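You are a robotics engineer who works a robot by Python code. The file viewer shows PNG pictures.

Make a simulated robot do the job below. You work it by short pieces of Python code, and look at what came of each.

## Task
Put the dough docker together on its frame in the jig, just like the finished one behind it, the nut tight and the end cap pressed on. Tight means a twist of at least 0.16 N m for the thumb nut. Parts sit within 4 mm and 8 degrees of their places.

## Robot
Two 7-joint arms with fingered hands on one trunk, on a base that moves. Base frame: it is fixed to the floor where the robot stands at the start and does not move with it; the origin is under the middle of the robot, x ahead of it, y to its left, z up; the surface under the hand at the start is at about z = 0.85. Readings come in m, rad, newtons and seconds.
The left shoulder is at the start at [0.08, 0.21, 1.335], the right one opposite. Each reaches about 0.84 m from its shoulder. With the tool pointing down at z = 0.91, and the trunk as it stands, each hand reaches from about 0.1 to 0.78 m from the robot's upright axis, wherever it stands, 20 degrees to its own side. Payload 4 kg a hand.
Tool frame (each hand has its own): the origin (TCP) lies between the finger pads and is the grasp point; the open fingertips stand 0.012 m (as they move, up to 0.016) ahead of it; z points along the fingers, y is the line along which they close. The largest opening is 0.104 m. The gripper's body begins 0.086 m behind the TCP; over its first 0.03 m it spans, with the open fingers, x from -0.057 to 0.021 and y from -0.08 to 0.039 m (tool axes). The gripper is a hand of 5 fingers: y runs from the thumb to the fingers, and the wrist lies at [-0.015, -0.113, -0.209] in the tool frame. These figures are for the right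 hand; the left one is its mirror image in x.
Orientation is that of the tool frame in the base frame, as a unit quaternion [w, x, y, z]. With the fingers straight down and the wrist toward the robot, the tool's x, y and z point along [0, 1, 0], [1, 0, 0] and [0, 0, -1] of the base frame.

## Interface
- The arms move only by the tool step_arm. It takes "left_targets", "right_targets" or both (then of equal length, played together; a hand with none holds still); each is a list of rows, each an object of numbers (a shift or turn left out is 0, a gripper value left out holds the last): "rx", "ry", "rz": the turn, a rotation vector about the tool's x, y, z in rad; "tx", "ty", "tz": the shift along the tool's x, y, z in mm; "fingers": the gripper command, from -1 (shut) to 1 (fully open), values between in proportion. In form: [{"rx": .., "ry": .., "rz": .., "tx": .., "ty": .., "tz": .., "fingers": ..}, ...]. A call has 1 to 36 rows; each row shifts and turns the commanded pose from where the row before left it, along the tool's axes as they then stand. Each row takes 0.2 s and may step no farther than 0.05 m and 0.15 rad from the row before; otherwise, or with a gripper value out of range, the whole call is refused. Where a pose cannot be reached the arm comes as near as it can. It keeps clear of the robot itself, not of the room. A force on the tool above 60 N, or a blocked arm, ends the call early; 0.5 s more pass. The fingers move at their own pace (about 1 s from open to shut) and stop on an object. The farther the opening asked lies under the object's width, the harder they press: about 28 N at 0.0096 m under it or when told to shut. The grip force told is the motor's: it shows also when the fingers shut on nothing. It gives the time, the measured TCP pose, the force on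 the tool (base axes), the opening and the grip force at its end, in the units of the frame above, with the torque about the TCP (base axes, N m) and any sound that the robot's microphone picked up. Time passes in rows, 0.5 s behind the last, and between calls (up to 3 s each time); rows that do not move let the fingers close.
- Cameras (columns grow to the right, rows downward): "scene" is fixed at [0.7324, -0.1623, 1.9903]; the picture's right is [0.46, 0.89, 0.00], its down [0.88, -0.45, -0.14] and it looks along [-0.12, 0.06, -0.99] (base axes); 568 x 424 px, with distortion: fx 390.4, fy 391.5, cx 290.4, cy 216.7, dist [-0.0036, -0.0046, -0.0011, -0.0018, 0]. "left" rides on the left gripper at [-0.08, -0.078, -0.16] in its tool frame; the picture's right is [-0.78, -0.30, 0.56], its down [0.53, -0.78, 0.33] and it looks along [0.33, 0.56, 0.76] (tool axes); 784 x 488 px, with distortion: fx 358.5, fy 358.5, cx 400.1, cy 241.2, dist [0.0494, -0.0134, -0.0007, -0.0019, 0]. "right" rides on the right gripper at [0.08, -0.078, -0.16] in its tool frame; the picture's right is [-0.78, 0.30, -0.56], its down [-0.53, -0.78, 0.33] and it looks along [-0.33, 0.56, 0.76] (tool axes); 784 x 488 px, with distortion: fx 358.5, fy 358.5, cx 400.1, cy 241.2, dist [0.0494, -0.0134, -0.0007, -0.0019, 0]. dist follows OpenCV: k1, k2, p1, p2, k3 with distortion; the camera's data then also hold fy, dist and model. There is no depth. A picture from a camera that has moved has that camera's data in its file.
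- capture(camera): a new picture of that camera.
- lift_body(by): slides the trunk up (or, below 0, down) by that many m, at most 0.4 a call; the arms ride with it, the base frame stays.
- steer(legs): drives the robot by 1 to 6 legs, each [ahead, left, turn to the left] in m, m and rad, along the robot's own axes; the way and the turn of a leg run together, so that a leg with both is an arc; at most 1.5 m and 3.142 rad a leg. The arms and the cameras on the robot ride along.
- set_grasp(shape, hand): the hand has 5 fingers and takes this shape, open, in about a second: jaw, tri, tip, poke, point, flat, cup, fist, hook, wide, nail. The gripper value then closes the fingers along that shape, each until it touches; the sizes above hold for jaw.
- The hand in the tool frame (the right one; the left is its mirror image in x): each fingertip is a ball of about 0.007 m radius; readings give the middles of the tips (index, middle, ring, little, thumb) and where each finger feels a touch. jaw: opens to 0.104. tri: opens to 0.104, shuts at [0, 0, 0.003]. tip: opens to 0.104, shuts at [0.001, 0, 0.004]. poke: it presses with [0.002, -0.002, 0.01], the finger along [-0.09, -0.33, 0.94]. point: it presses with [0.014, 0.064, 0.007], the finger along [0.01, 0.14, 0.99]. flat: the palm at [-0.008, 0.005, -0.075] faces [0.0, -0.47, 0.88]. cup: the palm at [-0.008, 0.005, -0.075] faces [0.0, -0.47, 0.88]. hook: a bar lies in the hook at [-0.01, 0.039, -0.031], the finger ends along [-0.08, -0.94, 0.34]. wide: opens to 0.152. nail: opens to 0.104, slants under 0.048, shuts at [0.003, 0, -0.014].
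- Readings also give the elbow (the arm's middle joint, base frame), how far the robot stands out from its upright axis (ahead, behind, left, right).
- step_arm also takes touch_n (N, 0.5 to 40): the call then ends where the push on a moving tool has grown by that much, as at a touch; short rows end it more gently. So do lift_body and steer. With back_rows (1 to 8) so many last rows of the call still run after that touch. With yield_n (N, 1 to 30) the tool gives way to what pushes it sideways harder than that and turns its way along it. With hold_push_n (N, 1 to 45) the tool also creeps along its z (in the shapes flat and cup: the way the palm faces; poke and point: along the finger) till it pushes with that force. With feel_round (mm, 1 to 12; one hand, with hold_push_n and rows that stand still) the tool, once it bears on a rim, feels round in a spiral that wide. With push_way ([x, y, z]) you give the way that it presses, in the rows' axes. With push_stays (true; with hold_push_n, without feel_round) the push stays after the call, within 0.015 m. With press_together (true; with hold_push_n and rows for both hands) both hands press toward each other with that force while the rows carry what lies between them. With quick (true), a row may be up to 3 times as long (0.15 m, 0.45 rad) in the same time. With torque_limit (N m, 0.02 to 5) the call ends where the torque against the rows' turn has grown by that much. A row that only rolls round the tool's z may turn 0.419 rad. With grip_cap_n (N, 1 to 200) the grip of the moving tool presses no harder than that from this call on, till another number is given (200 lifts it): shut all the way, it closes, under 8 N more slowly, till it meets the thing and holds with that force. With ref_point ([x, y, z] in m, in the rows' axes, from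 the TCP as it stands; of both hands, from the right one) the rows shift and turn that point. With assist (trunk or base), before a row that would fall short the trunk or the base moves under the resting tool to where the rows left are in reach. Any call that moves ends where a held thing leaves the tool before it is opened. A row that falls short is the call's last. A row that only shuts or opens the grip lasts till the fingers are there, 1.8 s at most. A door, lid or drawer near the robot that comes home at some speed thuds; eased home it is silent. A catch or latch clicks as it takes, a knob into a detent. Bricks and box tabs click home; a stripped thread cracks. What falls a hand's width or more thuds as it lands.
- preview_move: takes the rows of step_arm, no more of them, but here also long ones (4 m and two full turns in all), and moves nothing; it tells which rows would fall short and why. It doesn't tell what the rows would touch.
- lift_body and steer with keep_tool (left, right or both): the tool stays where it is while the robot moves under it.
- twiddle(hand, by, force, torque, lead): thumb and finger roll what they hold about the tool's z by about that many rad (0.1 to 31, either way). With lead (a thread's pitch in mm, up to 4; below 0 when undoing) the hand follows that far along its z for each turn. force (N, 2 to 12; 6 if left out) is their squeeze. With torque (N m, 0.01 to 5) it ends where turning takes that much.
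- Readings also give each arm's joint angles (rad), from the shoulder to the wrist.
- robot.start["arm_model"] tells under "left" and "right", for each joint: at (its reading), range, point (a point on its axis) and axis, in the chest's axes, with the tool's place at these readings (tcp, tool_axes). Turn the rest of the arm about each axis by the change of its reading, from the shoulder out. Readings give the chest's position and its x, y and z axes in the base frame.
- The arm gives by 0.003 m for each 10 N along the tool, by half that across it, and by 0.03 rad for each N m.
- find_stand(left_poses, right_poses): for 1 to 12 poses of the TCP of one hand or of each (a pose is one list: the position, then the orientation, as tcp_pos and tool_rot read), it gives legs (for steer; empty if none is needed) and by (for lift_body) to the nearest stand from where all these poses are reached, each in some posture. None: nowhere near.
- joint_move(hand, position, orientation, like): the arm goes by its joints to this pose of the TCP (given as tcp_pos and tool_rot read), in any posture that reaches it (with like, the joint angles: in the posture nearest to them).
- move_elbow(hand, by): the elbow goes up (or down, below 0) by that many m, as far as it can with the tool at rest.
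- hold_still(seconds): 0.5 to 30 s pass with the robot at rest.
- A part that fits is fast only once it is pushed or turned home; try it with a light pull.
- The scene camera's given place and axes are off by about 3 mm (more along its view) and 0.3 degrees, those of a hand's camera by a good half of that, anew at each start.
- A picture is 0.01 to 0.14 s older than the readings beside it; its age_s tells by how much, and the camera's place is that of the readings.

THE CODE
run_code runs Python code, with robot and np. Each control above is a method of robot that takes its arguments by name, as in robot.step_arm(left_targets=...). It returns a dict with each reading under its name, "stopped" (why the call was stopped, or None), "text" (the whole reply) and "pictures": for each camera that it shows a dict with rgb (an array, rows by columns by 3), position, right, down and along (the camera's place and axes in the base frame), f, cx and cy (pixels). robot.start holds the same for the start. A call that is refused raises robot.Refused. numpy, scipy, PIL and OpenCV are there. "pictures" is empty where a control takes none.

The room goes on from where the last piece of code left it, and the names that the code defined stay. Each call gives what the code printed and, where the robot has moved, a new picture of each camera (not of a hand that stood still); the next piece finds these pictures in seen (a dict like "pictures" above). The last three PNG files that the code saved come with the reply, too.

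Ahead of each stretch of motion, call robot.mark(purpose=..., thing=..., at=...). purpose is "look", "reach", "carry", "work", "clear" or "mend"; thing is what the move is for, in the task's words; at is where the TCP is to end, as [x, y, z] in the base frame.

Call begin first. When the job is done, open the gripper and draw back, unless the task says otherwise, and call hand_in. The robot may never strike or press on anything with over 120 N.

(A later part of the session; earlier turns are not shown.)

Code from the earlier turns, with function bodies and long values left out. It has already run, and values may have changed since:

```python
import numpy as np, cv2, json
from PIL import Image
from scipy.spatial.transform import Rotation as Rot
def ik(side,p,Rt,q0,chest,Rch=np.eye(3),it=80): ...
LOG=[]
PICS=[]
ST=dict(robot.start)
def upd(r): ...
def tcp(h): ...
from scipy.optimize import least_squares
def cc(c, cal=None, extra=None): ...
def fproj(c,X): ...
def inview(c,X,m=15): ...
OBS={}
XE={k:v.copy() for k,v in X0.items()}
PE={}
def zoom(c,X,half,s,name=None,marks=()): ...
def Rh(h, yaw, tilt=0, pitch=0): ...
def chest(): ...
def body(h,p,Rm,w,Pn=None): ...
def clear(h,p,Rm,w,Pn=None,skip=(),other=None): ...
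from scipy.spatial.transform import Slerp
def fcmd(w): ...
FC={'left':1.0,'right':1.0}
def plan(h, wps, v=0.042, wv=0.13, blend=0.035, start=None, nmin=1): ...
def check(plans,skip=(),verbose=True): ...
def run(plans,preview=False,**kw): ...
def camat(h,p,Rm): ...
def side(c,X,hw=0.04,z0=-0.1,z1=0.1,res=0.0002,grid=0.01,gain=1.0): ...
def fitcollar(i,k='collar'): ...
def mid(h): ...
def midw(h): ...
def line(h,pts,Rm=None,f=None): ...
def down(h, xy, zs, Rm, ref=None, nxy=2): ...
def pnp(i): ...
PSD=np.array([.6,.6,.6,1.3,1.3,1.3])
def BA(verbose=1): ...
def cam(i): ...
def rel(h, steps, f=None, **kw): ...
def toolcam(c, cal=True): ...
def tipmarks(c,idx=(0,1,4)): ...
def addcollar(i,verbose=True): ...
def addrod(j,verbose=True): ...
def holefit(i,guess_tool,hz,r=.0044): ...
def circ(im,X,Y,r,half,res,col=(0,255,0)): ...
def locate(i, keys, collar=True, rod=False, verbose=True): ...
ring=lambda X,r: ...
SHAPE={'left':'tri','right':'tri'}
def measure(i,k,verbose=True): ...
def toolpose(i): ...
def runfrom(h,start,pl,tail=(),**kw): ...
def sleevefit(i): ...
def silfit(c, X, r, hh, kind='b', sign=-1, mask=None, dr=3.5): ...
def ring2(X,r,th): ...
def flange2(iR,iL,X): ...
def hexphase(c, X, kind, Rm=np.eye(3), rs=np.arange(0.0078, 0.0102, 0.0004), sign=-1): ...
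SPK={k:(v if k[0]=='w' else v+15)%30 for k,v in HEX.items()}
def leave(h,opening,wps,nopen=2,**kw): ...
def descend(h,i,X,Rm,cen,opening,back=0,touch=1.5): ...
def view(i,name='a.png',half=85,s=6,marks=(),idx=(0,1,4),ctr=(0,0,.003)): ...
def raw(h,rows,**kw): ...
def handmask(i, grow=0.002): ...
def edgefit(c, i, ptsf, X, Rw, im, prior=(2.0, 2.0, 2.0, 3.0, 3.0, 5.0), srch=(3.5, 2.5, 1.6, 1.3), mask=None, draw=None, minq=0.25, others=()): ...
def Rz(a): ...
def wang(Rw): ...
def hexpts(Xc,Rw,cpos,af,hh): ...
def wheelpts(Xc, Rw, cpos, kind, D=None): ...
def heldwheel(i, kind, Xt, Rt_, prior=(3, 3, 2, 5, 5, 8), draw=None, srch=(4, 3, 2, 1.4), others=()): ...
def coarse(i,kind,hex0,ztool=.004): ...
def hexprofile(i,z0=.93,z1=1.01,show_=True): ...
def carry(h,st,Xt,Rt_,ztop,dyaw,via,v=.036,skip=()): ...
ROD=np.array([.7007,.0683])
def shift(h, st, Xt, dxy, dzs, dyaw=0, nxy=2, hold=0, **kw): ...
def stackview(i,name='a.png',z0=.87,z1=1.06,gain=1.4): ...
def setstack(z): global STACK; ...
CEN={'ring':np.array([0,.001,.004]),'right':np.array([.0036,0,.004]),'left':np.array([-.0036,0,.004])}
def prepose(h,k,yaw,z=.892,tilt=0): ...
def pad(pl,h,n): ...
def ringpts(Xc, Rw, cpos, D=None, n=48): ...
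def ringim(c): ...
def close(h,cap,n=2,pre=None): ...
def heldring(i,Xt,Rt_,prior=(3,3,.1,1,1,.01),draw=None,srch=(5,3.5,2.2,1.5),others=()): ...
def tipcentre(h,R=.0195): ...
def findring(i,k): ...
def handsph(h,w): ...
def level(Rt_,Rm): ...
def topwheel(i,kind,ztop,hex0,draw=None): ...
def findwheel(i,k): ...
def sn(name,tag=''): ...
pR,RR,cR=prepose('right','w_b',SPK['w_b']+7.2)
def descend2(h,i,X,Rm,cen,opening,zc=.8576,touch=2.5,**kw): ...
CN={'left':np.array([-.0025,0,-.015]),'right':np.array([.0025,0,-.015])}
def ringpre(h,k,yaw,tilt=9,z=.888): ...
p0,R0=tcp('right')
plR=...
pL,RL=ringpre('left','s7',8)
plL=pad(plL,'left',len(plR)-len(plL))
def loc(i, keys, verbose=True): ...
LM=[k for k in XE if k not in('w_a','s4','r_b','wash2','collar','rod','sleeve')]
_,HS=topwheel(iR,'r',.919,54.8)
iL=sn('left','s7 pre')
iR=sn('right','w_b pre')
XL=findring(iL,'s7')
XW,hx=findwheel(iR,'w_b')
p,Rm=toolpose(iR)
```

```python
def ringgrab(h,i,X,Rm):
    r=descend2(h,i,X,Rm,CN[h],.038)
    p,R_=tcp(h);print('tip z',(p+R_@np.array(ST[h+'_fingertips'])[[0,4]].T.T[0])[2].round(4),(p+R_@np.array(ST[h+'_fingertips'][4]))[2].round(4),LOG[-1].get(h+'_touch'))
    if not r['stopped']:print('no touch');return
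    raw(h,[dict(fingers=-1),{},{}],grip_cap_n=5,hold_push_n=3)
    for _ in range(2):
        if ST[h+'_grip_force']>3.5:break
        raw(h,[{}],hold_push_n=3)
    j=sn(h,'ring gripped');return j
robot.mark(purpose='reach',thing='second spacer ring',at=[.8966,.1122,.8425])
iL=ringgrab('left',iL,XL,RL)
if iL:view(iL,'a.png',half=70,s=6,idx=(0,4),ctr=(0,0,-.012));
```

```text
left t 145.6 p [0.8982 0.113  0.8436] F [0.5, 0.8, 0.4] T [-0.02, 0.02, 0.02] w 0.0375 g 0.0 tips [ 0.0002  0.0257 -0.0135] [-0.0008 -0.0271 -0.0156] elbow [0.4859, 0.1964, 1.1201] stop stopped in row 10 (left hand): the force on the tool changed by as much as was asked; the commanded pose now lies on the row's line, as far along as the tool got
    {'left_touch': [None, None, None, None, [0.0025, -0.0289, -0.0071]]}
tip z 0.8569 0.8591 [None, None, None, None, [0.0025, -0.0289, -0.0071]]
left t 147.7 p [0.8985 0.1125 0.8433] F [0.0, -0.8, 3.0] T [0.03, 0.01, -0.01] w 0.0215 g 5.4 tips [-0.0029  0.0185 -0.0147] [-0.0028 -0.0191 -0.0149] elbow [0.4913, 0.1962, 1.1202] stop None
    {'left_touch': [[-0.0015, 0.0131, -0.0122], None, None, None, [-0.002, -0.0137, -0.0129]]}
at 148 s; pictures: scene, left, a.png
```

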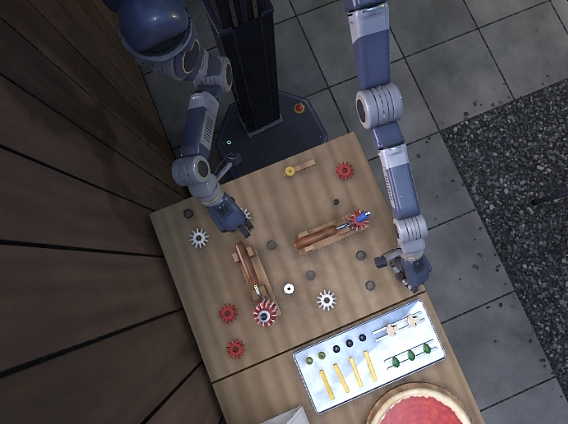

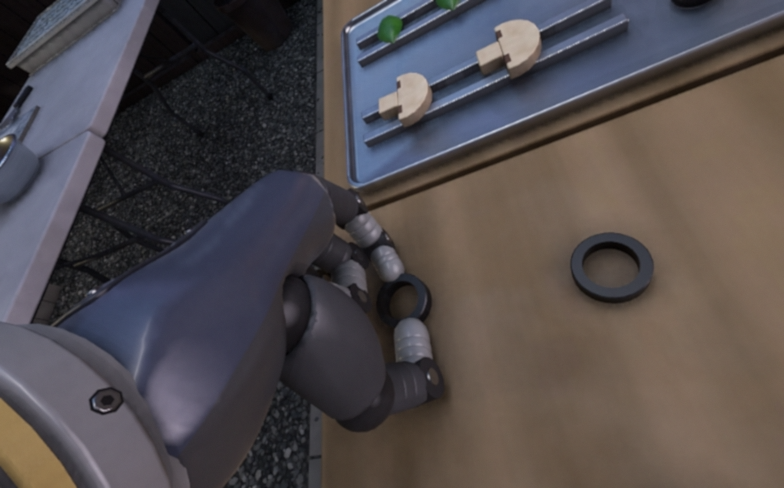

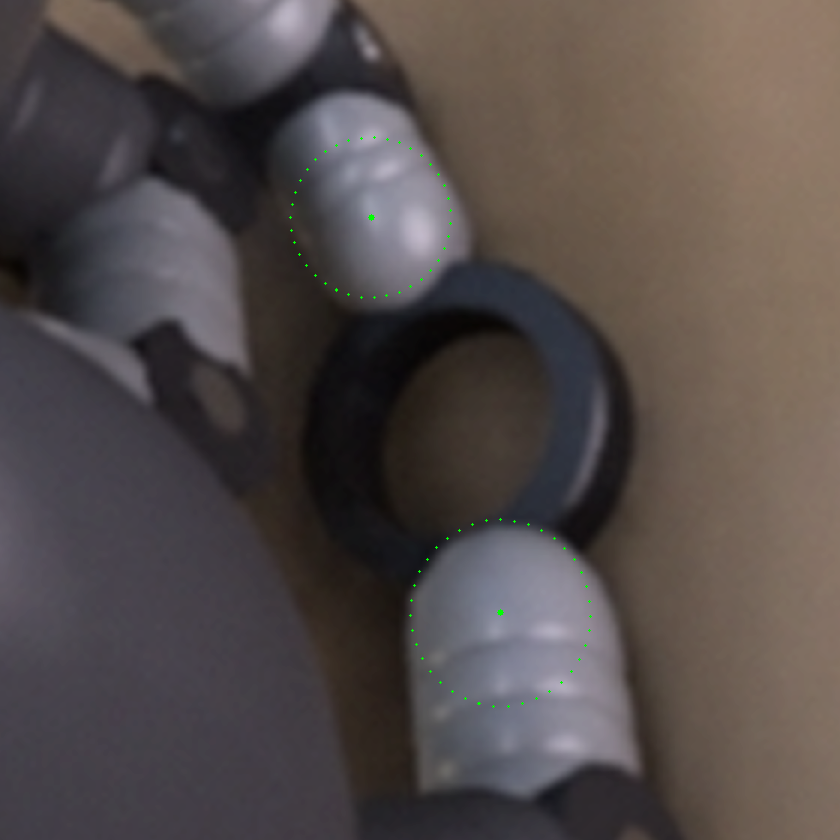

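```python
h='left'
loc(iL,['s6','o1']);p,Rm=toolpose(iL)
Xt,Rt_,Xc,Rw=heldring(iL,Rm.T@(np.r_[XL[:2],.8585]-p),Rm.T,prior=(3,3,.1,1,1,.01));print(Xt)
robot.mark(purpose='carry',thing='second spacer ring',at=[.70,.068,1.053])
carry(h,(p,Rm),Xt,Rt_,1.068,-8,[(p+[0,0,.05],0),(np.array([.83,.10,1.04]),.6)],v=.034)
iL=sn(h,'s7 over rod');loc(iL,['s6','s5','s3','w_d','nut','o1','o2','o3','s2'])
dr=[];Xt,Rt_,Xc,Rw=heldring(iL,Xt,Rt_,prior=(2,2,1,6,6,.01),draw=dr);print(Xt,'need',(np.array(ROD)-Xc[:2])*1e3)
Image.fromarray(dr[0]).save('a.png')
```

```text
pic 70 pe [-1.  -0.3  0.6 -0.2  0.9  0.1] chi2 4.3 {'s6': 0.04} dropped []
ring [0.8972 0.1114 0.8585] tilt [ 0.1 -0.1] {'n': [54], 'med': 0.16, 'sd': array([0.1 , 0.08, 0.1 , 0.51, 0.53, 0.01]), 'dil': array([-0.24]), 'bias': {0: -0.04, 1: -0.04, 2: -0.0, 3: 0.02}}
[-0.0024 -0.001  -0.0148]
clearance {'left': (np.float64(0.013), 'rod', 'tip', 12)} ik 0.0001 rows 13
left t 150.8 p [0.6984 0.0682 1.0504] F [-0.2, 0.0, -0.5] T [0.03, 0.01, -0.02] w 0.0214 g 5.7 tips [-0.0019  0.0186 -0.0137] [-0.0028 -0.0191 -0.0149] elbow [0.3945, 0.1907, 1.0375] stop None
    {'left_touch': [[-0.0018, 0.0128, -0.013], None, None, None, [-0.0023, -0.014, -0.0129]]}
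pic 71 pe [-0.3 -1.1  0.  -2.7  0.6  1.4] chi2 10.5 {'s6': 0.06, 's5': 0.07, 's3': 0.03, 'w_d': 0.08, 'nut': 0.05, 'o1': 0.03, 'o2': 0.03, 'o3': 0.17} dropped []
ring [0.6974 0.0687 1.0665] tilt [-0.7 -0.4] {'n': [52], 'med': 0.18, 'sd': array([0.35, 0.21, 0.74, 0.8 , 0.82, 0.01]), 'dil': array([-0.35]), 'bias': {0: 0.04, 1: -0.07, 2: -0.08, 3: 0.05}}
[-0.0023 -0.0011 -0.0147] need [ 3.3093 -0.4041]
at 151 s; pictures: scene, left, a.png
```

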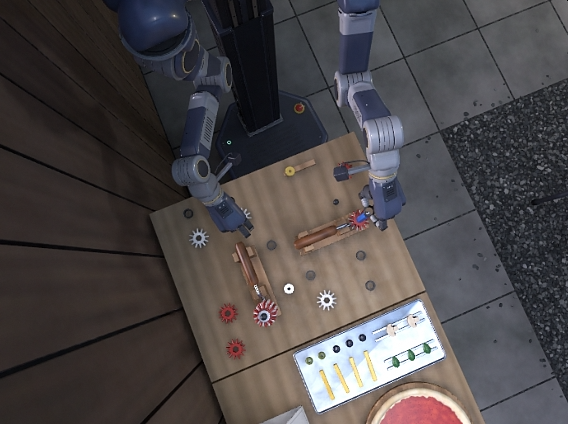

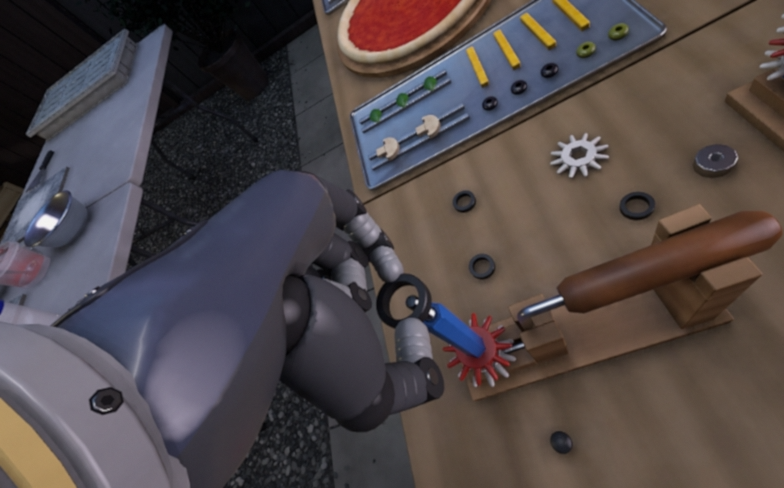

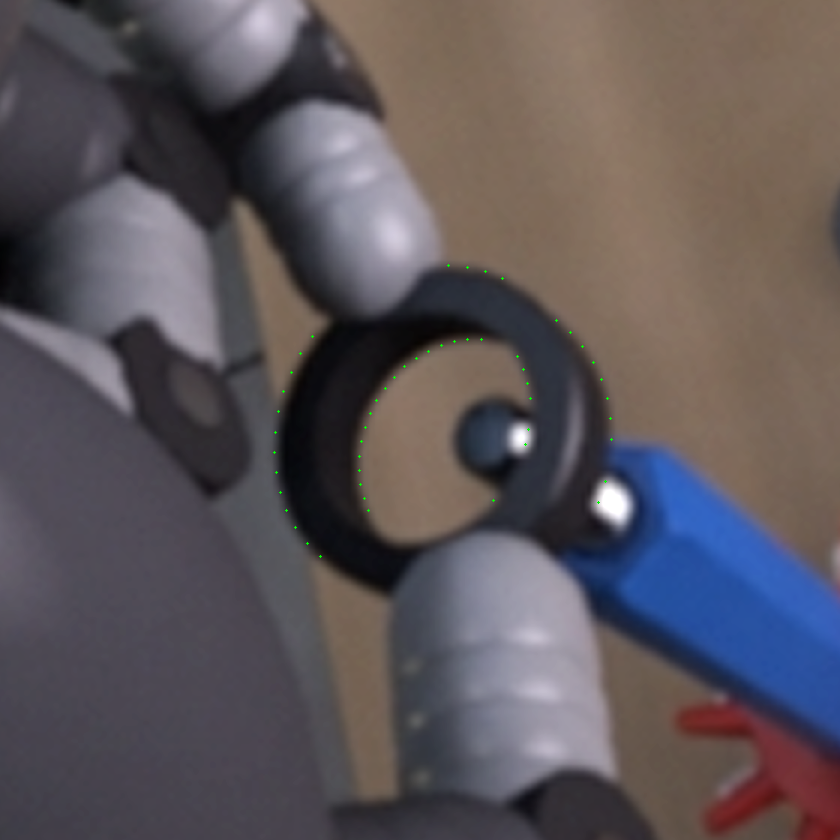

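```python
LL=['s6','s5','s3','w_d','nut','o1','o2','o3','s2','cap']
shift(h,toolpose(iL),Xt,np.array(ROD)-Xc[:2],[1,4,10,11,5,2],0)
iL=sn(h,'s7 over hex');loc(iL,LL)
dr=[];Xt,Rt_,Xc,Rw=heldring(iL,Xt,Rt_,prior=(1,1,.5,3,3,.01),draw=dr);print(Xt,'need',(np.array(ROD)-Xc[:2])*1e3)
zoom(cam(iL),np.r_[ROD,1.03],60,7,'a.png',marks=[ring(np.r_[ROD,1.052],.003),ring(Xc,.0136)]);
```

```text
left t 152.3 p [0.7042 0.069  1.0184] F [-0.3, 0.4, 0.1] T [0.02, 0.01, -0.04] w 0.0214 g 4.7 tips [-0.0019  0.0186 -0.0137] [-0.0028 -0.0191 -0.0149] elbow [0.3777, 0.2011, 1.0236] stop None
    {'left_touch': [[-0.0025, 0.0137, -0.0124], None, None, None, [-0.0025, -0.0141, -0.0125]]}
pic 72 pe [ 0.3  0.1  0.3 -0.5 -0.5  0.4] chi2 4.1 {'s6': 0.1, 's5': 0.1, 's3': 0.05, 'w_d': 0.04, 'nut': 0.04, 'o1': 0.15, 'o2': 0.08, 'o3': 0.22, 'cap': 0.09} dropped []
ring [0.7025 0.0683 1.0332] tilt [-0.4 -0.7] {'n': [47], 'med': 0.19, 'sd': array([0.23, 0.15, 0.45, 0.8 , 0.93, 0.01]), 'dil': array([-0.24]), 'bias': {0: 0.05, 1: -0.02, 2: -0.27, 3: 0.02}}
[-0.0023 -0.001  -0.0147] need [-1.8145  0.027 ]
at 152 s; pictures: scene, left, a.png
```

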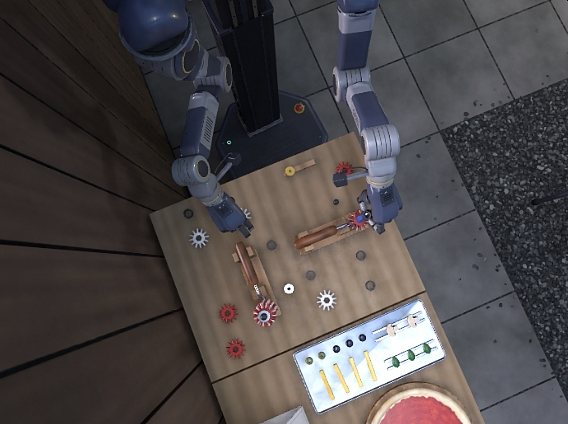

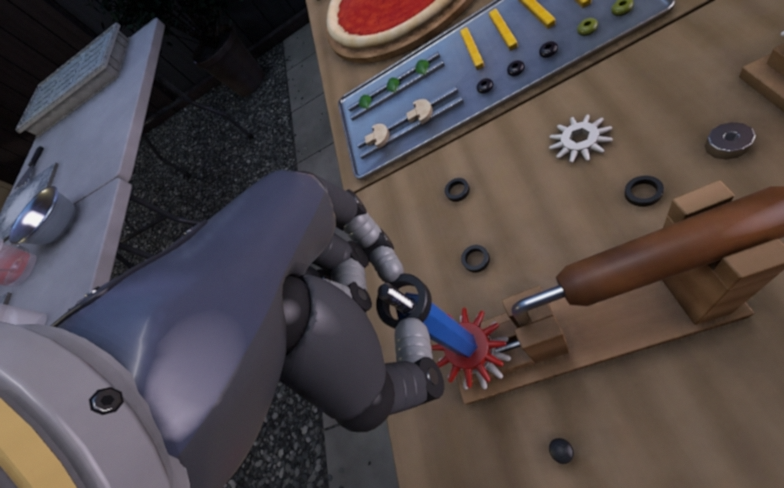

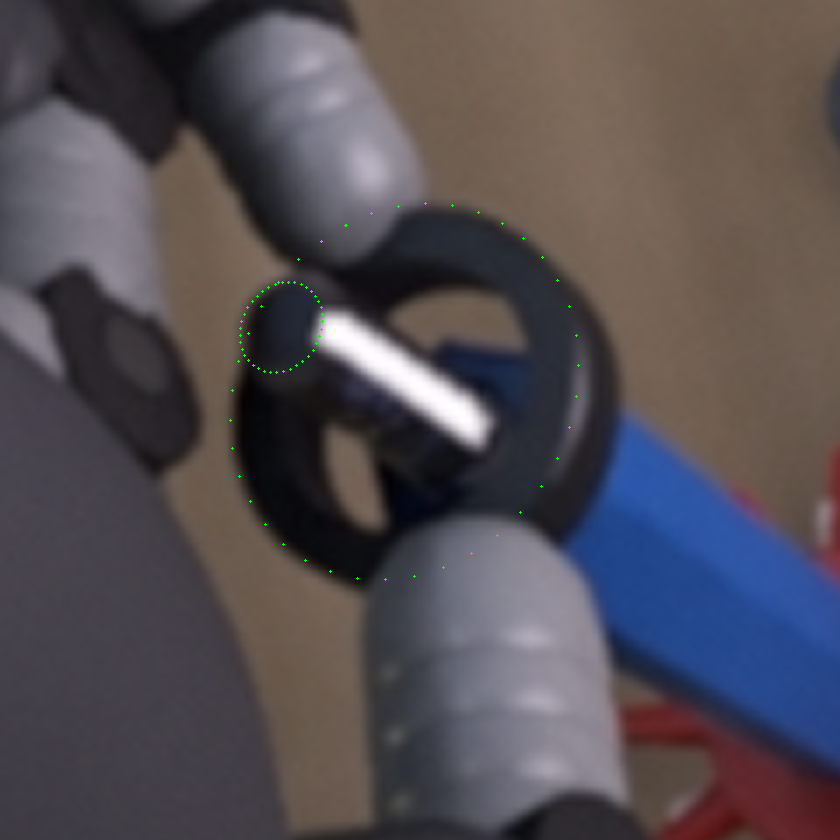

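```python
r=shift(h,toolpose(iL),Xt,[-.0016,0],[.2,.5,.8,1,1,1.2,1.5,2,3,4,4,2],0,nxy=1,touch_n=2.5)
iL=sn(h,'s7 on hex');loc(iL,LL)
dr=[];Xt,Rt_,Xc,Rw=heldring(iL,Xt,Rt_,prior=(1,1,.5,3,3,.01),draw=dr);print(Xt,'need',(np.array(ROD)-Xc[:2])*1e3)
zoom(cam(iL),np.r_[ROD,1.02],60,7,'a.png');
```

```text
left t 155.1 p [0.7027 0.0695 0.9974] F [0.2, -0.4, -0.4] T [-0.03, 0.02, 0.0] w 0.0214 g 5.1 tips [-0.0019  0.0186 -0.0137] [-0.0028 -0.0191 -0.0149] elbow [0.3649, 0.204, 1.022] stop None
    {'left_touch': [[-0.0026, 0.0125, -0.0132], None, None, None, [-0.0015, -0.0132, -0.0131]]}
pic 73 pe [-0.3  1.   0.6 -0.5  1.4 -1.2] chi2 11.1 {'s6': 0.05, 's5': 0.08, 's3': 0.07, 'w_d': 0.08, 'nut': 0.25, 'o1': 0.16, 'o2': 0.13, 'o3': 0.16, 'cap': 0.16} dropped []
ring [0.7052 0.0705 1.0045] tilt [0.2 3.1] {'n': [41], 'med': 0.1, 'sd': array([0.75, 0.45, 1.62, 1.2 , 1.11, 0.01]), 'dil': array([0.97]), 'bias': {0: 0.02, 1: 0.01, 2: -0.11, 3: -0.06}}
[ 0.0018  0.0027 -0.0073] need [-4.5194 -2.2088]
at 155 s; pictures: scene, left, a.png
```

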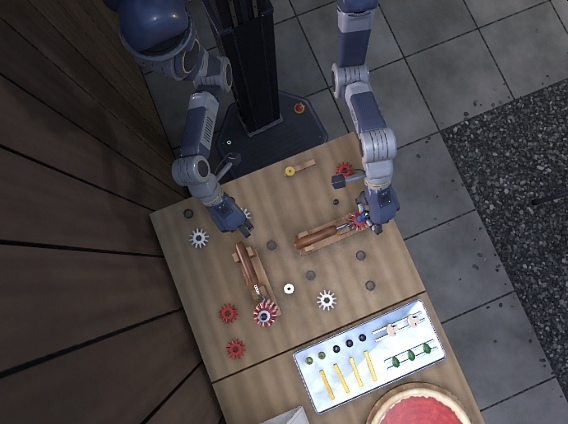

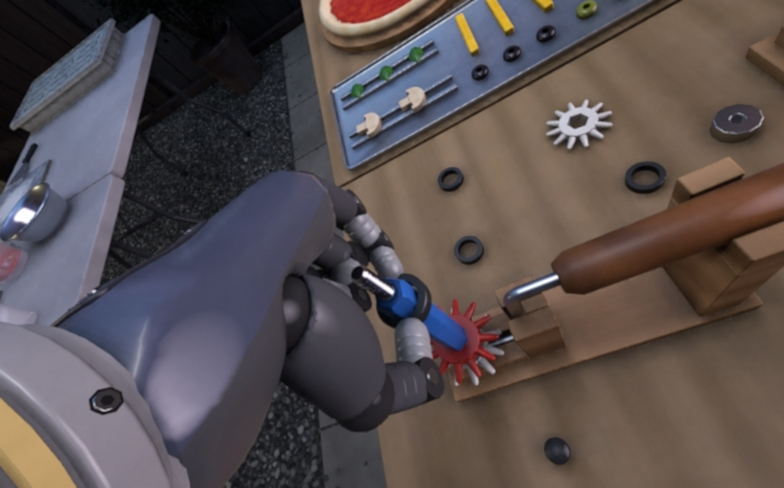

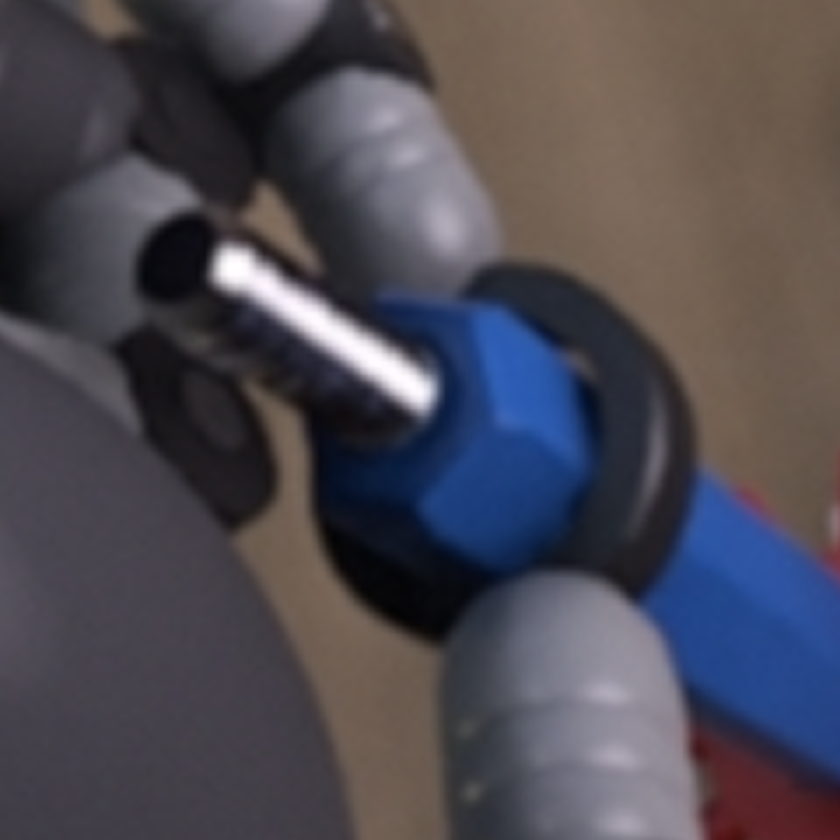

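```python
robot.mark(purpose='clear',thing='second spacer ring',at=[.70,.07,1.09])
raw('left',[dict(fingers=fcmd(.04))],grip_cap_n=12)
iL=sn('left','s7 released');loc(iL,LL);setstack(.929)
zoom(cam(iL),np.r_[ROD,.96],70,6,'a.png',marks=[ring(np.r_[ROD,.928],.0136)])
# right arm at the rod vs. left waiting poses
ch,Rch=chest()
def bod(h,p,Rm,w):
    q,e,Pn=ik(h,np.array(p),Rm,ST[h+'_joint angles'],ch,Rch);return body(h,np.array(p),Rm,w,Pn),Pn,e
for yr in(-4,20):
  for zr in (1.10,.99):
    B,_,_=bod('right',[.705,.066,zr],Rh('right',yr),.075)
    s=''
    for yl in (-24,6,36):
        for pl_ in([.549,.1125,.896],[.55,.2,.96],[.56,.26,.98]):
            Rm=Rh('left',yl);_,Pn,e=bod('left',pl_,Rm,.076);cl=clear('left',np.array(pl_),Rm,.076,Pn,(),B);s+=f' | {yl},{pl_[1]}: {cl[0]} {cl[1]} {cl[2]}'
    print(yr,zr,s)
```

```text
left t 156.6 p [0.7025 0.0697 0.9974] F [-0.3, 0.2, -0.4] T [-0.01, 0.0, -0.05] w 0.0407 g 0.0 tips [-0.0016  0.0273 -0.0131] [-0.0023 -0.0279 -0.0147] elbow [0.3625, 0.2038, 1.0209] stop None
pic 74 pe [-0.3  0.8  0.7 -0.7  1.2 -1. ] chi2 9.2 {'s6': 0.05, 's5': 0.11, 's3': 0.1, 'w_d': 0.09, 'nut': 0.16, 'o1': 0.04, 'o2': 0.12, 'o3': 0.14, 'cap': 0.15} dropped []
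-4 1.1  | -24,0.1125: 0.062 stack hand | -24,0.2: 0.122 core hand | -24,0.26: 0.165 core hand | 6,0.1125: 0.064 stack hand | 6,0.2: 0.127 other fore cam | 6,0.26: 0.144 other cam cam | 36,0.1125: 0.081 other fore wrist | 36,0.2: 0.092 other fore cam | 36,0.26: 0.099 other hand cam
-4 0.99  | -24,0.1125: 0.062 stack hand | -24,0.2: 0.095 other cam hand | -24,0.26: 0.103 other cam hand | 6,0.1125: 0.057 other fore cam | 6,0.2: 0.075 other fore cam | 6,0.26: 0.084 other wrist cam | 36,0.1125: 0.027 other fore cam | 36,0.2: 0.024 other fore cam | 36,0.26: 0.03 other wrist cam
20 1.1  | -24,0.1125: 0.062 stack hand | -24,0.2: 0.122 core hand | -24,0.26: 0.165 core hand | 6,0.1125: 0.064 stack hand | 6,0.2: 0.135 other cam wrist | 6,0.26: 0.129 other cam cam | 36,0.1125: 0.081 table+10 hand | 36,0.2: 0.096 other hand cam | 36,0.26: 0.092 other cam cam
20 0.99  | -24,0.1125: 0.062 stack hand | -24,0.2: 0.1 other cam hand | -24,0.26: 0.126 other cam hand | 6,0.1125: 0.064 stack hand | 6,0.2: 0.084 other cam cam | 6,0.26: 0.081 other cam cam | 36,0.1125: 0.047 other fore cam | 36,0.2: 0.038 other cam cam | 36,0.26: 0.019 other cam cam
at 157 s; pictures: scene, left, a.png
```

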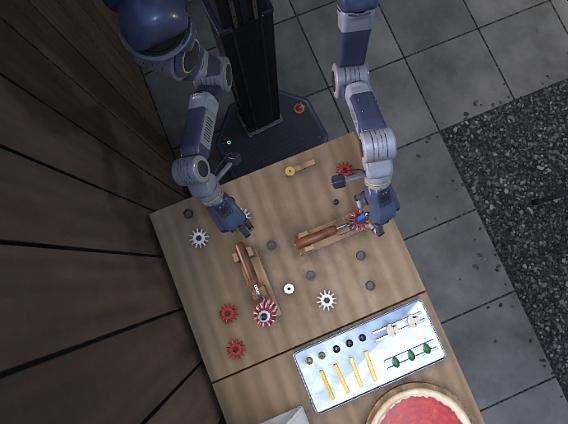

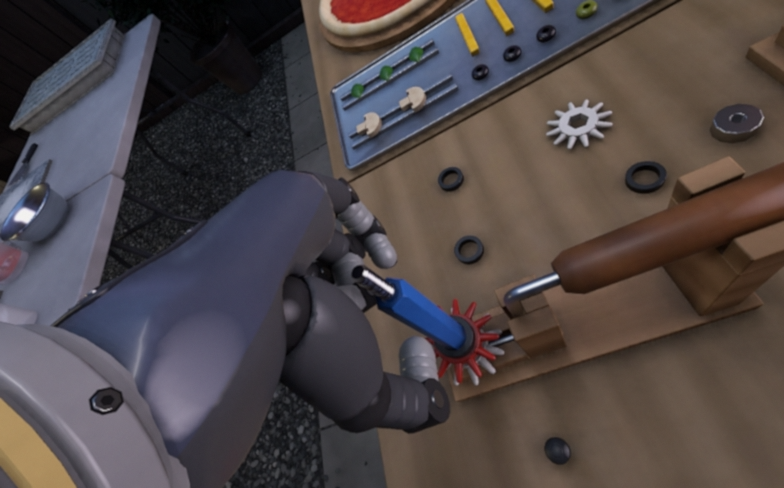

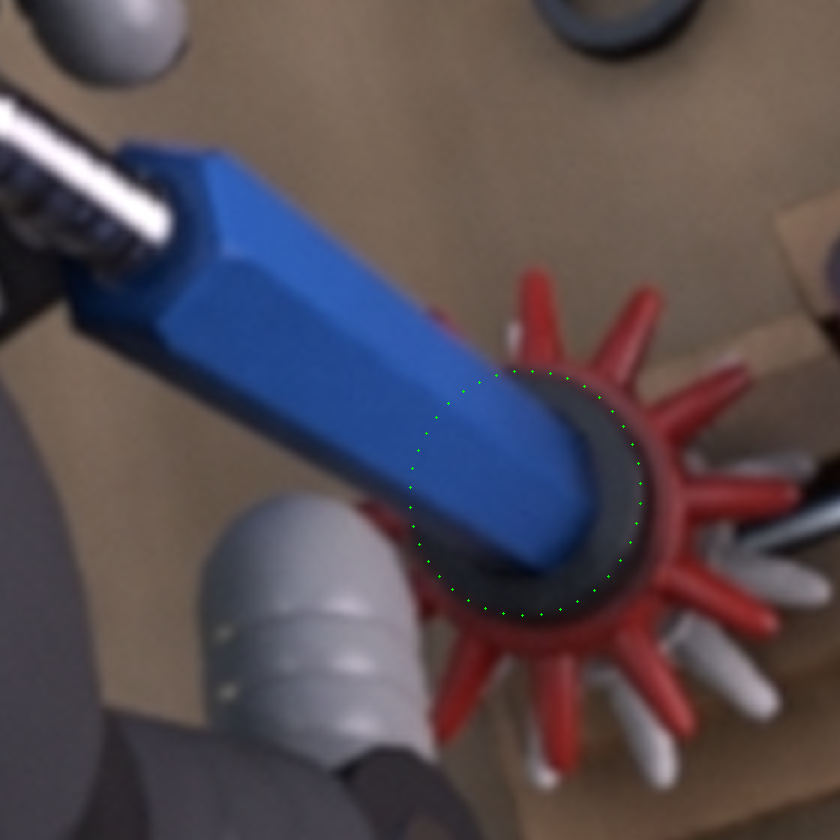

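```python
p0,R0=tcp('left');pL,RL,cL=prepose('left','r_a',SPK['r_a']-7.2)
plL=plan('left',[(p0+[0,0,.10],R0,.04),(np.array([.60,.10,1.075]),RL,.05),(pL+[0,0,.07],RL,.06),(pL,RL,.076)],v=.04,blend=.03)
w,e=check({'left':plL},skip=('core','rod'));w2,_=check({'left':plL[3:]})
assert w['left'][0]>.01 and w2['left'][0]>.008
robot.mark(purpose='reach',thing='second red spiked wheel',at=[float(v) for v in pL])
run({'left':plL})
upd(robot.set_grasp(shape='tri',hand='left'));SHAPE['left']='tri';FC['left']=1
h='right'
iR=sn(h,'w_b pre2');loc(iR,['w_b','w_c','s2','s3','nut']);XW,hx=findwheel(iR,'w_b')
robot.mark(purpose='reach',thing='second white spiked wheel',at=[float(XW[0]),float(XW[1]),.862])
descend(h,iR,XW,RR,CEN[h],.076,back=1.0)
close(h,5,n=3)
iR=sn(h,'w_b gripped');view(iR,'a.png')
```

```text
clearance {'left': (np.float64(0.066), 'stack', 'hand', 11)} ik 0.0 rows 12
clearance {'left': (np.float64(0.046), 'rod', 'tip', 0)} ik 0.0 rows 9
left t 159.4 p [0.5497 0.1177 0.8952] F [-0.1, -0.8, -0.7] T [-0.01, 0.0, -0.01] w 0.0779 g 0.0 tips [-0.0007  0.0453  0.0039] [-0.001  -0.0458  0.0032] elbow [0.1863, 0.2673, 1.0023] stop None
   off [ 0.9  1.2 -0.8] mm [-0.12  0.06 -0.25] deg
    {"left joints allow a turn about the tool's z of": [2.094, -1.047]}
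pic 75 pe [-0.2  1.7 -0.5  2.2 -0.4 -0.7] chi2 12.1 {'w_b': 0.09, 'w_c': 0.03, 's2': 0.06, 's3': 0.07, 'nut': 0.01} dropped []
w_b [-0.0236  0.3863 -0.0017] 3.8886856769258045 [108] 0.3
right t 163.6 p [ 0.537  -0.2273  0.8613] F [-0.4, 0.3, -0.2] T [0.0, -0.02, 0.0] w 0.0751 g 0.0 tips [0.009  0.0435 0.0045] [-0.0004 -0.0448  0.0031] elbow [0.1751, -0.1067, 1.0127] stop None
    {'a touch in row 12; it went on from row 14': ''}
right t 165.9 p [ 0.5375 -0.2264  0.8649] F [0.2, 0.5, 6.1] T [0.01, 0.01, -0.01] w 0.0298 g 0.3 tips [0.0095 0.0175 0.0062] [-0.0006 -0.026   0.0021] elbow [0.1751, -0.1067, 1.0127] stop None
    {'right_touch': [[0.0091, 0.0168, 0.0081], None, None, None, [-0.0008, -0.0259, 0.0075]]}
right t 166.6 p [ 0.5366 -0.2262  0.8652] F [-2.1, -0.7, 5.1] T [0.02, 0.04, 0.05] w 0.0292 g 5.0 tips [0.0105 0.0139 0.0057] [-0.0028 -0.0277  0.0034] elbow [0.1751, -0.1067, 1.0127] stop None
    {'right_touch': [[0.009, 0.0111, 0.009], None, None, None, [-0.0018, -0.0267, 0.0095]]}
[[0.0105, 0.0139, 0.0057], [-0.0088, 0.0248, 0.0027]] [-0.0028, -0.0277, 0.0034]
at 167 s; pictures: scene, right, left, a.png
```

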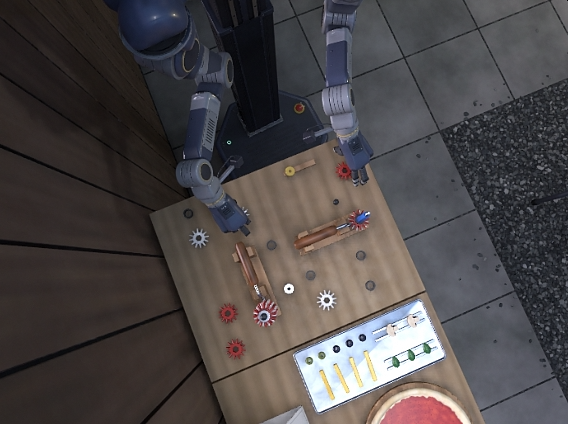

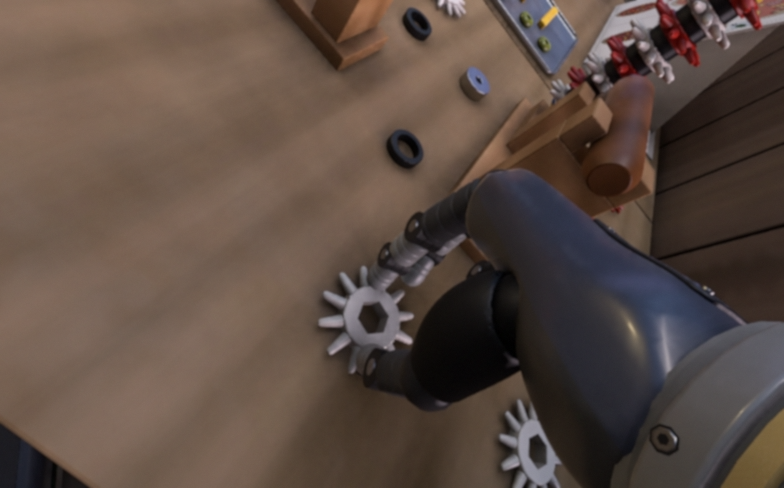

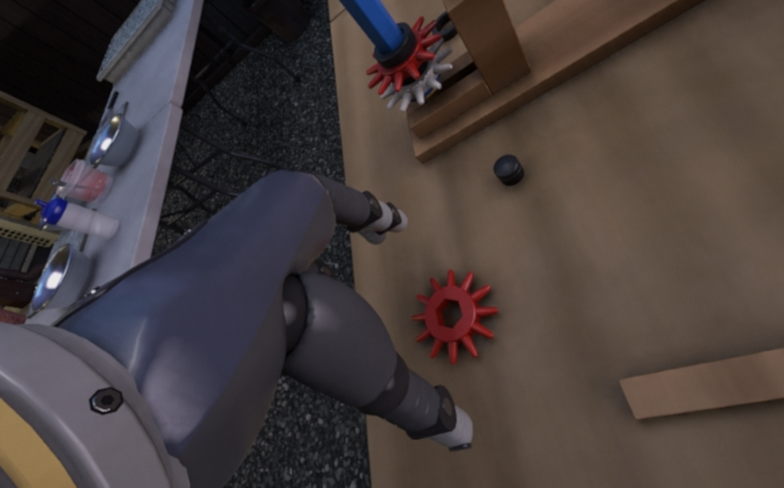

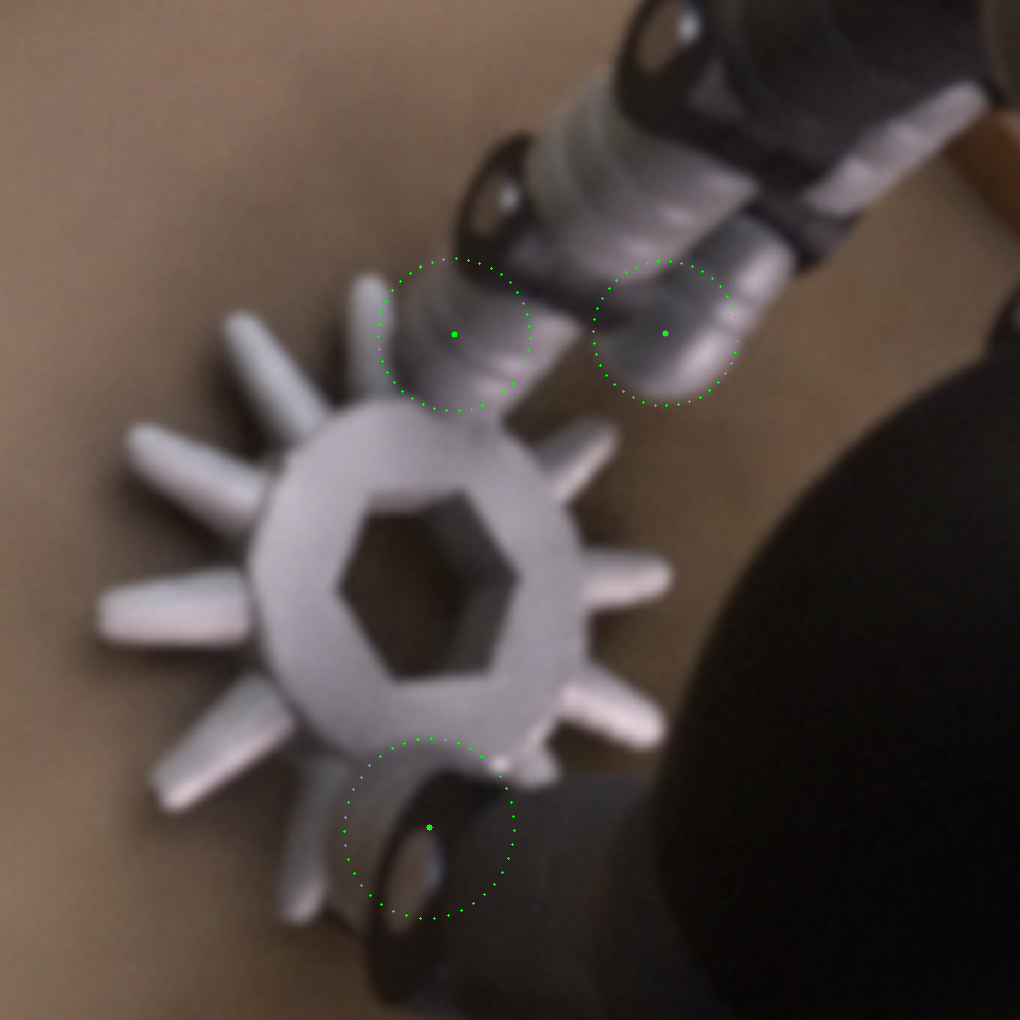

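```python
for r in LOG:
    if r.get('right_grip_force',0)>2 and r['time']>60 and (r['time']<112 or 120<r['time']):
        print(r['time'],np.round(r['right_tcp_pos'],4),r['right_ft_force'],r['right_width'],r['right_grip_force'],[r['right_fingertips'][j] for j in(0,1,4)],r.get('right_touch'))
loc(iR,['s2','s3','nut'])
Xt,Rt_=coarse(iR,'w',hx+4,.0075);dr=[];Xt,Rt_,Xc,Rw=heldwheel(iR,'w',Xt,Rt_,draw=dr);print(Xt)
Image.fromarray(dr[0]).save('a.png')
```

```text
72.2 [ 0.5261 -0.126   0.8646] [0.5, -1.1, 5.5] 0.0261 4.8 [[0.0092, 0.0087, 0.0049], [-0.0092, 0.0158, 0.0037], [-0.0013, -0.0334, 0.0032]] [[0.0103, 0.0063, 0.0087], [-0.0089, 0.013, 0.0107], None, None, [-0.0003, -0.0312, 0.0073]]
73.3 [ 0.5244 -0.1271  0.875 ] [0.5, -1.0, 0.3] 0.025 5.5 [[0.0098, 0.0077, 0.0051], [-0.0092, 0.0158, 0.0037], [-0.0013, -0.0334, 0.0032]] [[0.0099, 0.0076, 0.0097], [-0.009, 0.0129, 0.0095], None, None, [-0.001, -0.0321, 0.0071]]
76.5 [0.7166 0.0721 1.0758] [-0.3, 0.5, 0.2] 0.0242 4.7 [[0.0098, 0.0077, 0.0051], [-0.0088, 0.0143, 0.0037], [-0.0001, -0.0318, 0.0032]] [[0.0096, 0.0079, 0.0103], None, None, None, [-0.0005, -0.0321, 0.0091]]
77.7 [0.7134 0.0681 1.0381] [1.0, 0.3, 0.2] 0.0242 4.9 [[0.0098, 0.0077, 0.0051], [-0.0088, 0.0143, 0.0037], [-0.0001, -0.0318, 0.0032]] [[0.0098, 0.0078, 0.0102], None, None, None, [0.0004, -0.0319, 0.0092]]
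81.5 [0.7154 0.0699 0.9874] [-0.4, -0.3, -0.1] 0.0242 4.8 [[0.0098, 0.0077, 0.0051], [-0.0088, 0.0143, 0.0037], [-0.0001, -0.0318, 0.0032]] [[0.0098, 0.0079, 0.011], None, None, None, [-0.0003, -0.0326, 0.0088]]
126.0 [ 0.6537 -0.3568  0.8654] [0.0, 0.7, 3.9] 0.0268 5.2 [[0.0088, 0.0168, 0.0042], [-0.0099, 0.0241, 0.0042], [-0.0004, -0.0273, 0.004]] [[0.0089, 0.0157, 0.0072], [-0.0099, 0.0212, 0.01], None, None, [-0.0012, -0.0238, 0.0079]]
127.8 [ 0.652  -0.3588  0.8767] [0.3, -0.2, -0.5] 0.0263 4.9 [[0.01, 0.0166, 0.0043], [-0.008, 0.0236, 0.0038], [-0.0015, -0.0261, 0.0026]] [[0.0102, 0.0155, 0.0082], [-0.0099, 0.0207, 0.0096], None, None, [-0.0009, -0.0229, 0.0081]]
132.4 [0.7069 0.0663 1.0746] [0.7, -0.2, 0.1] 0.0267 5.1 [[0.01, 0.0166, 0.0043], [-0.008, 0.0236, 0.0038], [-0.0015, -0.0261, 0.0026]] [[0.0092, 0.016, 0.0095], [-0.0097, 0.0209, 0.0111], None, None, [-0.0017, -0.0244, 0.0091]]
133.7 [0.7064 0.0645 1.0417] [-1.0, 0.6, -0.9] 0.0267 5.3 [[0.01, 0.0166, 0.0043], [-0.008, 0.0236, 0.0038], [-0.0015, -0.0261, 0.0026]] [[0.011, 0.0152, 0.0097], [-0.01, 0.0209, 0.0107], None, None, [-0.0013, -0.0253, 0.01]]
137.5 [0.7072 0.0661 0.9904] [0.1, 0.6, 0.6] 0.0269 4.7 [[0.01, 0.0166, 0.0043], [-0.0095, 0.023, 0.0043], [0.0004, -0.026, 0.0025]] [[0.0095, 0.016, 0.0109], [-0.01, 0.0206, 0.0108], None, None, [-0.0007, -0.026, 0.0103]]
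166.6 [ 0.5366 -0.2262  0.8652] [-2.1, -0.7, 5.1] 0.0292 5.0 [[0.0105, 0.0139, 0.0057], [-0.0088, 0.0248, 0.0027], [-0.0028, -0.0277, 0.0034]] [[0.009, 0.0111, 0.009], None, None, None, [-0.0018, -0.0267, 0.0095]]
pic 76 pe [ 1.   0.1 -0.  -0.1 -1.6 -0.9] chi2 5.4 {'s2': 0.03, 's3': 0.15, 'nut': 0.08} dropped []
wheel [ 0.529  -0.2257  0.8577] hex,tilt (np.float64(11.774489233143747), array([ 1.4, -0.6])) {'n': [84], 'med': 0.23, 'sd': array([0.28, 0.18, 0.6 , 0.43, 0.56, 0.21]), 'dil': array([0.24]), 'bias': {0: -0.21, 1: 0.06, 2: 0.2}}
[ 0.0037 -0.0083  0.0064]
at 167 s; pictures: a.png
```

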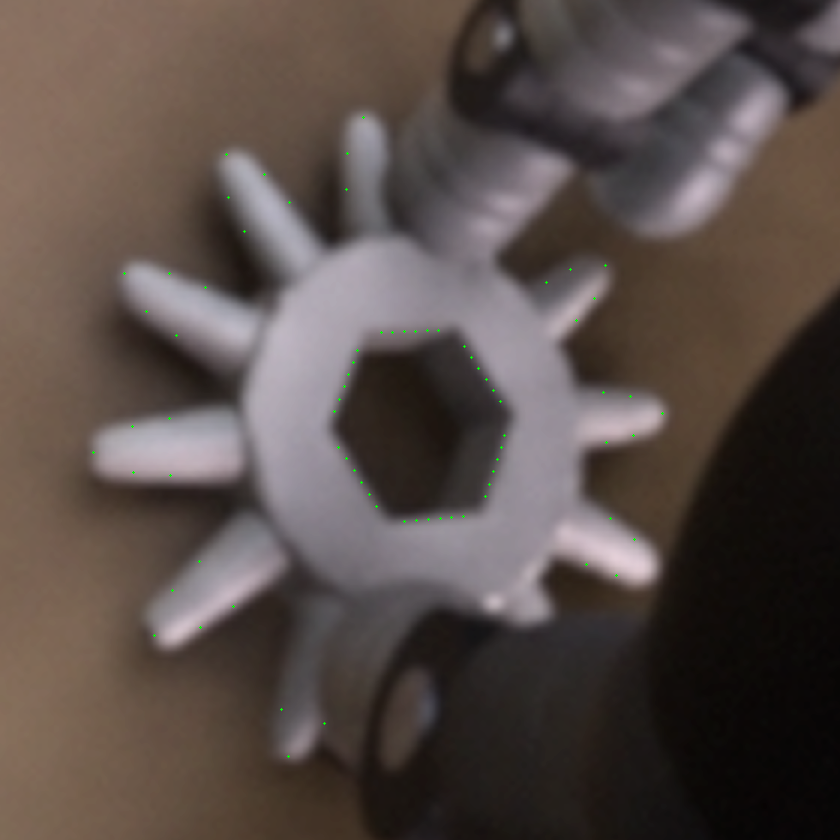

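```python
h='right'
robot.mark(purpose='carry',thing='second white spiked wheel',at=[.709,.066,1.075])
rel(h,[(0,0,2),(0,0,4),(0,0,6),(0,0,3)])
iR=sn(h,'w_b lifted');loc(iR,['s2','s3','nut'])
dr=[];Xt,Rt_,Xc,Rw=heldwheel(iR,'w',Xt,Rt_,draw=dr);print(Xt,ST['right_fingertips'])
Image.fromarray(dr[0]).save('a.png')
```

```text
right t 167.8 p [ 0.5372 -0.2269  0.8768] F [-0.6, 0.5, 0.2] T [0.01, 0.02, -0.03] w 0.0255 g 4.9 tips [0.011  0.0143 0.0062] [-0.002  -0.0264  0.0029] elbow [0.1756, -0.1065, 1.0124] stop None
    {'right_touch': [[0.0102, 0.0139, 0.0091], None, None, None, [-0.0019, -0.0258, 0.0093]]}
pic 77 pe [-0.7  0.1  0.2  0.4  0.8 -0.1] chi2 2.2 {'s2': 0.08, 's3': 0.06, 'nut': 0.03} dropped []
wheel [ 0.53   -0.2252  0.8707] hex,tilt (np.float64(11.650780907656344), array([2.4, 0.2])) {'n': [79], 'med': 0.22, 'sd': array([0.26, 0.18, 0.54, 0.39, 0.58, 0.16]), 'dil': array([-0.02]), 'bias': {0: -0.04, 1: 0.0, 2: -0.04}}
[ 0.0042 -0.006   0.0055] [[0.011, 0.0143, 0.0062], [-0.0088, 0.0248, 0.0027], [-0.025, -0.005, -0.0637], [-0.0366, -0.0058, -0.0694], [-0.002, -0.0264, 0.0029]]
at 168 s; pictures: scene, right, a.png
```

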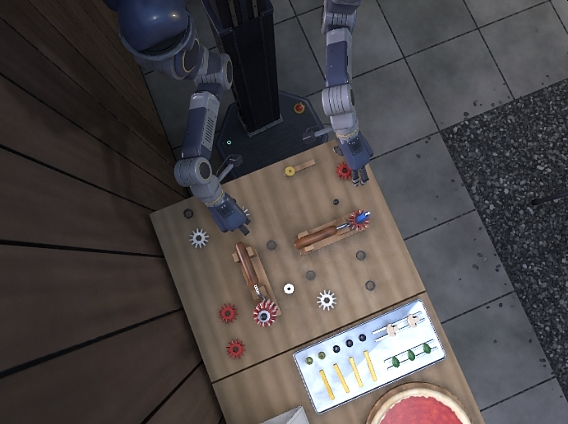

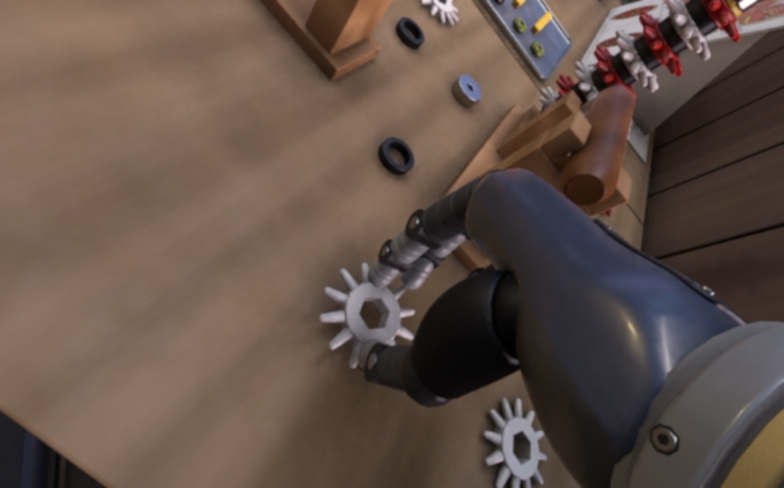

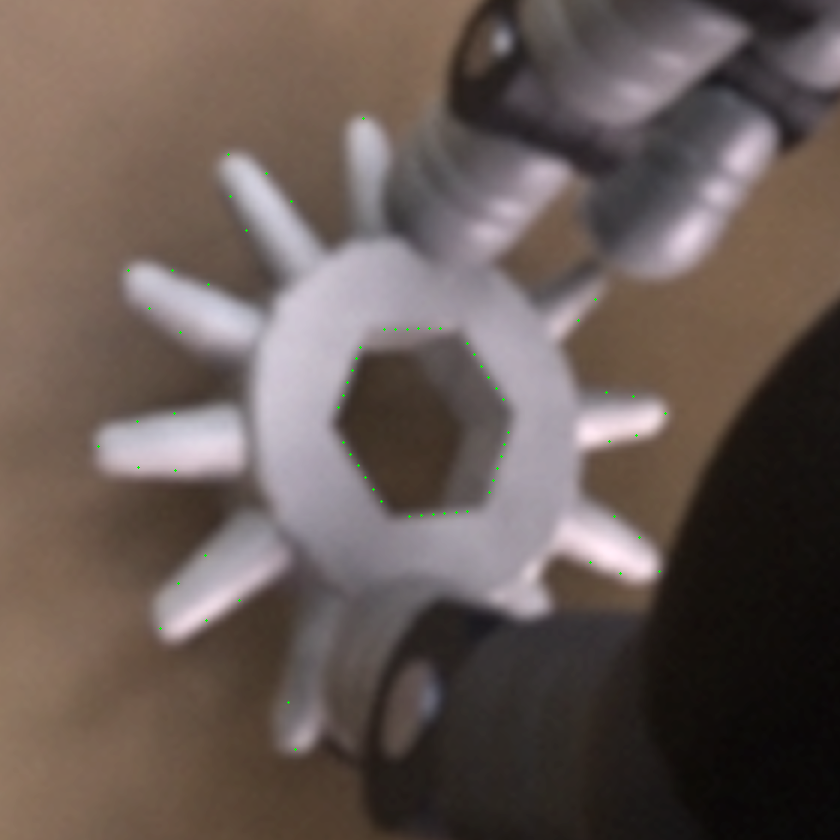

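```python
def dhex(a):return (HS-a+30)%60-30
st=toolpose(iR);p=st[0]
carry(h,st,Xt,Rt_,1.068,dhex(wang(Rw)[0]),[(p+[0,0,.06],0),(np.array([.60,-.08,1.05]),.6)],v=.034)
iR=sn(h,'w_b over rod');LR=['cap','s5','s6','s3','nut','r_a','w_d','o1','o2','o3'];loc(iR,LR)
dr=[];Xt,Rt_,Xc,Rw=heldwheel(iR,'w',Xt,Rt_,prior=(1.5,1.5,1.5,3,3,3),draw=dr);print(Xt,'need',(np.array(ROD)-Xc[:2])*1e3,dhex(wang(Rw)[0]))
Image.fromarray(dr[0]).save('a.png')
```

```text
clearance {'right': (np.float64(0.013), 'rod', 'tip', 14)} ik 0.0002 rows 15
right t 171.9 p [0.704  0.0651 1.0737] F [-0.5, -0.9, -0.2] T [-0.01, 0.0, 0.0] w 0.0265 g 5.0 tips [0.011  0.0143 0.0062] [-0.0014 -0.0261  0.0029] elbow [0.4687, -0.1521, 1.0941] stop None
    {'right_touch': [[0.0104, 0.0155, 0.0113], None, None, None, [-0.001, -0.026, 0.0095]]}
pic 78 pe [ 0.8  0.1  0.6  0.5 -1.   0.1] chi2 16.0 {'s5': 0.52, 's6': 0.36, 'w_d': 0.25} dropped ['nut', 'o1', 'o2', 'o3']
wheel [0.7003 0.0696 1.0663] hex,tilt (np.float64(52.98254435841501), array([0.1, 0.5])) {'n': [81], 'med': 0.22, 'sd': array([0.23, 0.23, 0.49, 0.36, 0.52, 0.19]), 'dil': array([-0.08]), 'bias': {0: 0.09, 1: 0.01, 2: -0.02}}
[ 0.0046 -0.0057  0.0061] need [ 0.4072 -1.2868] 1.7545730432884596
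at 172 s; pictures: scene, right, a.png
```

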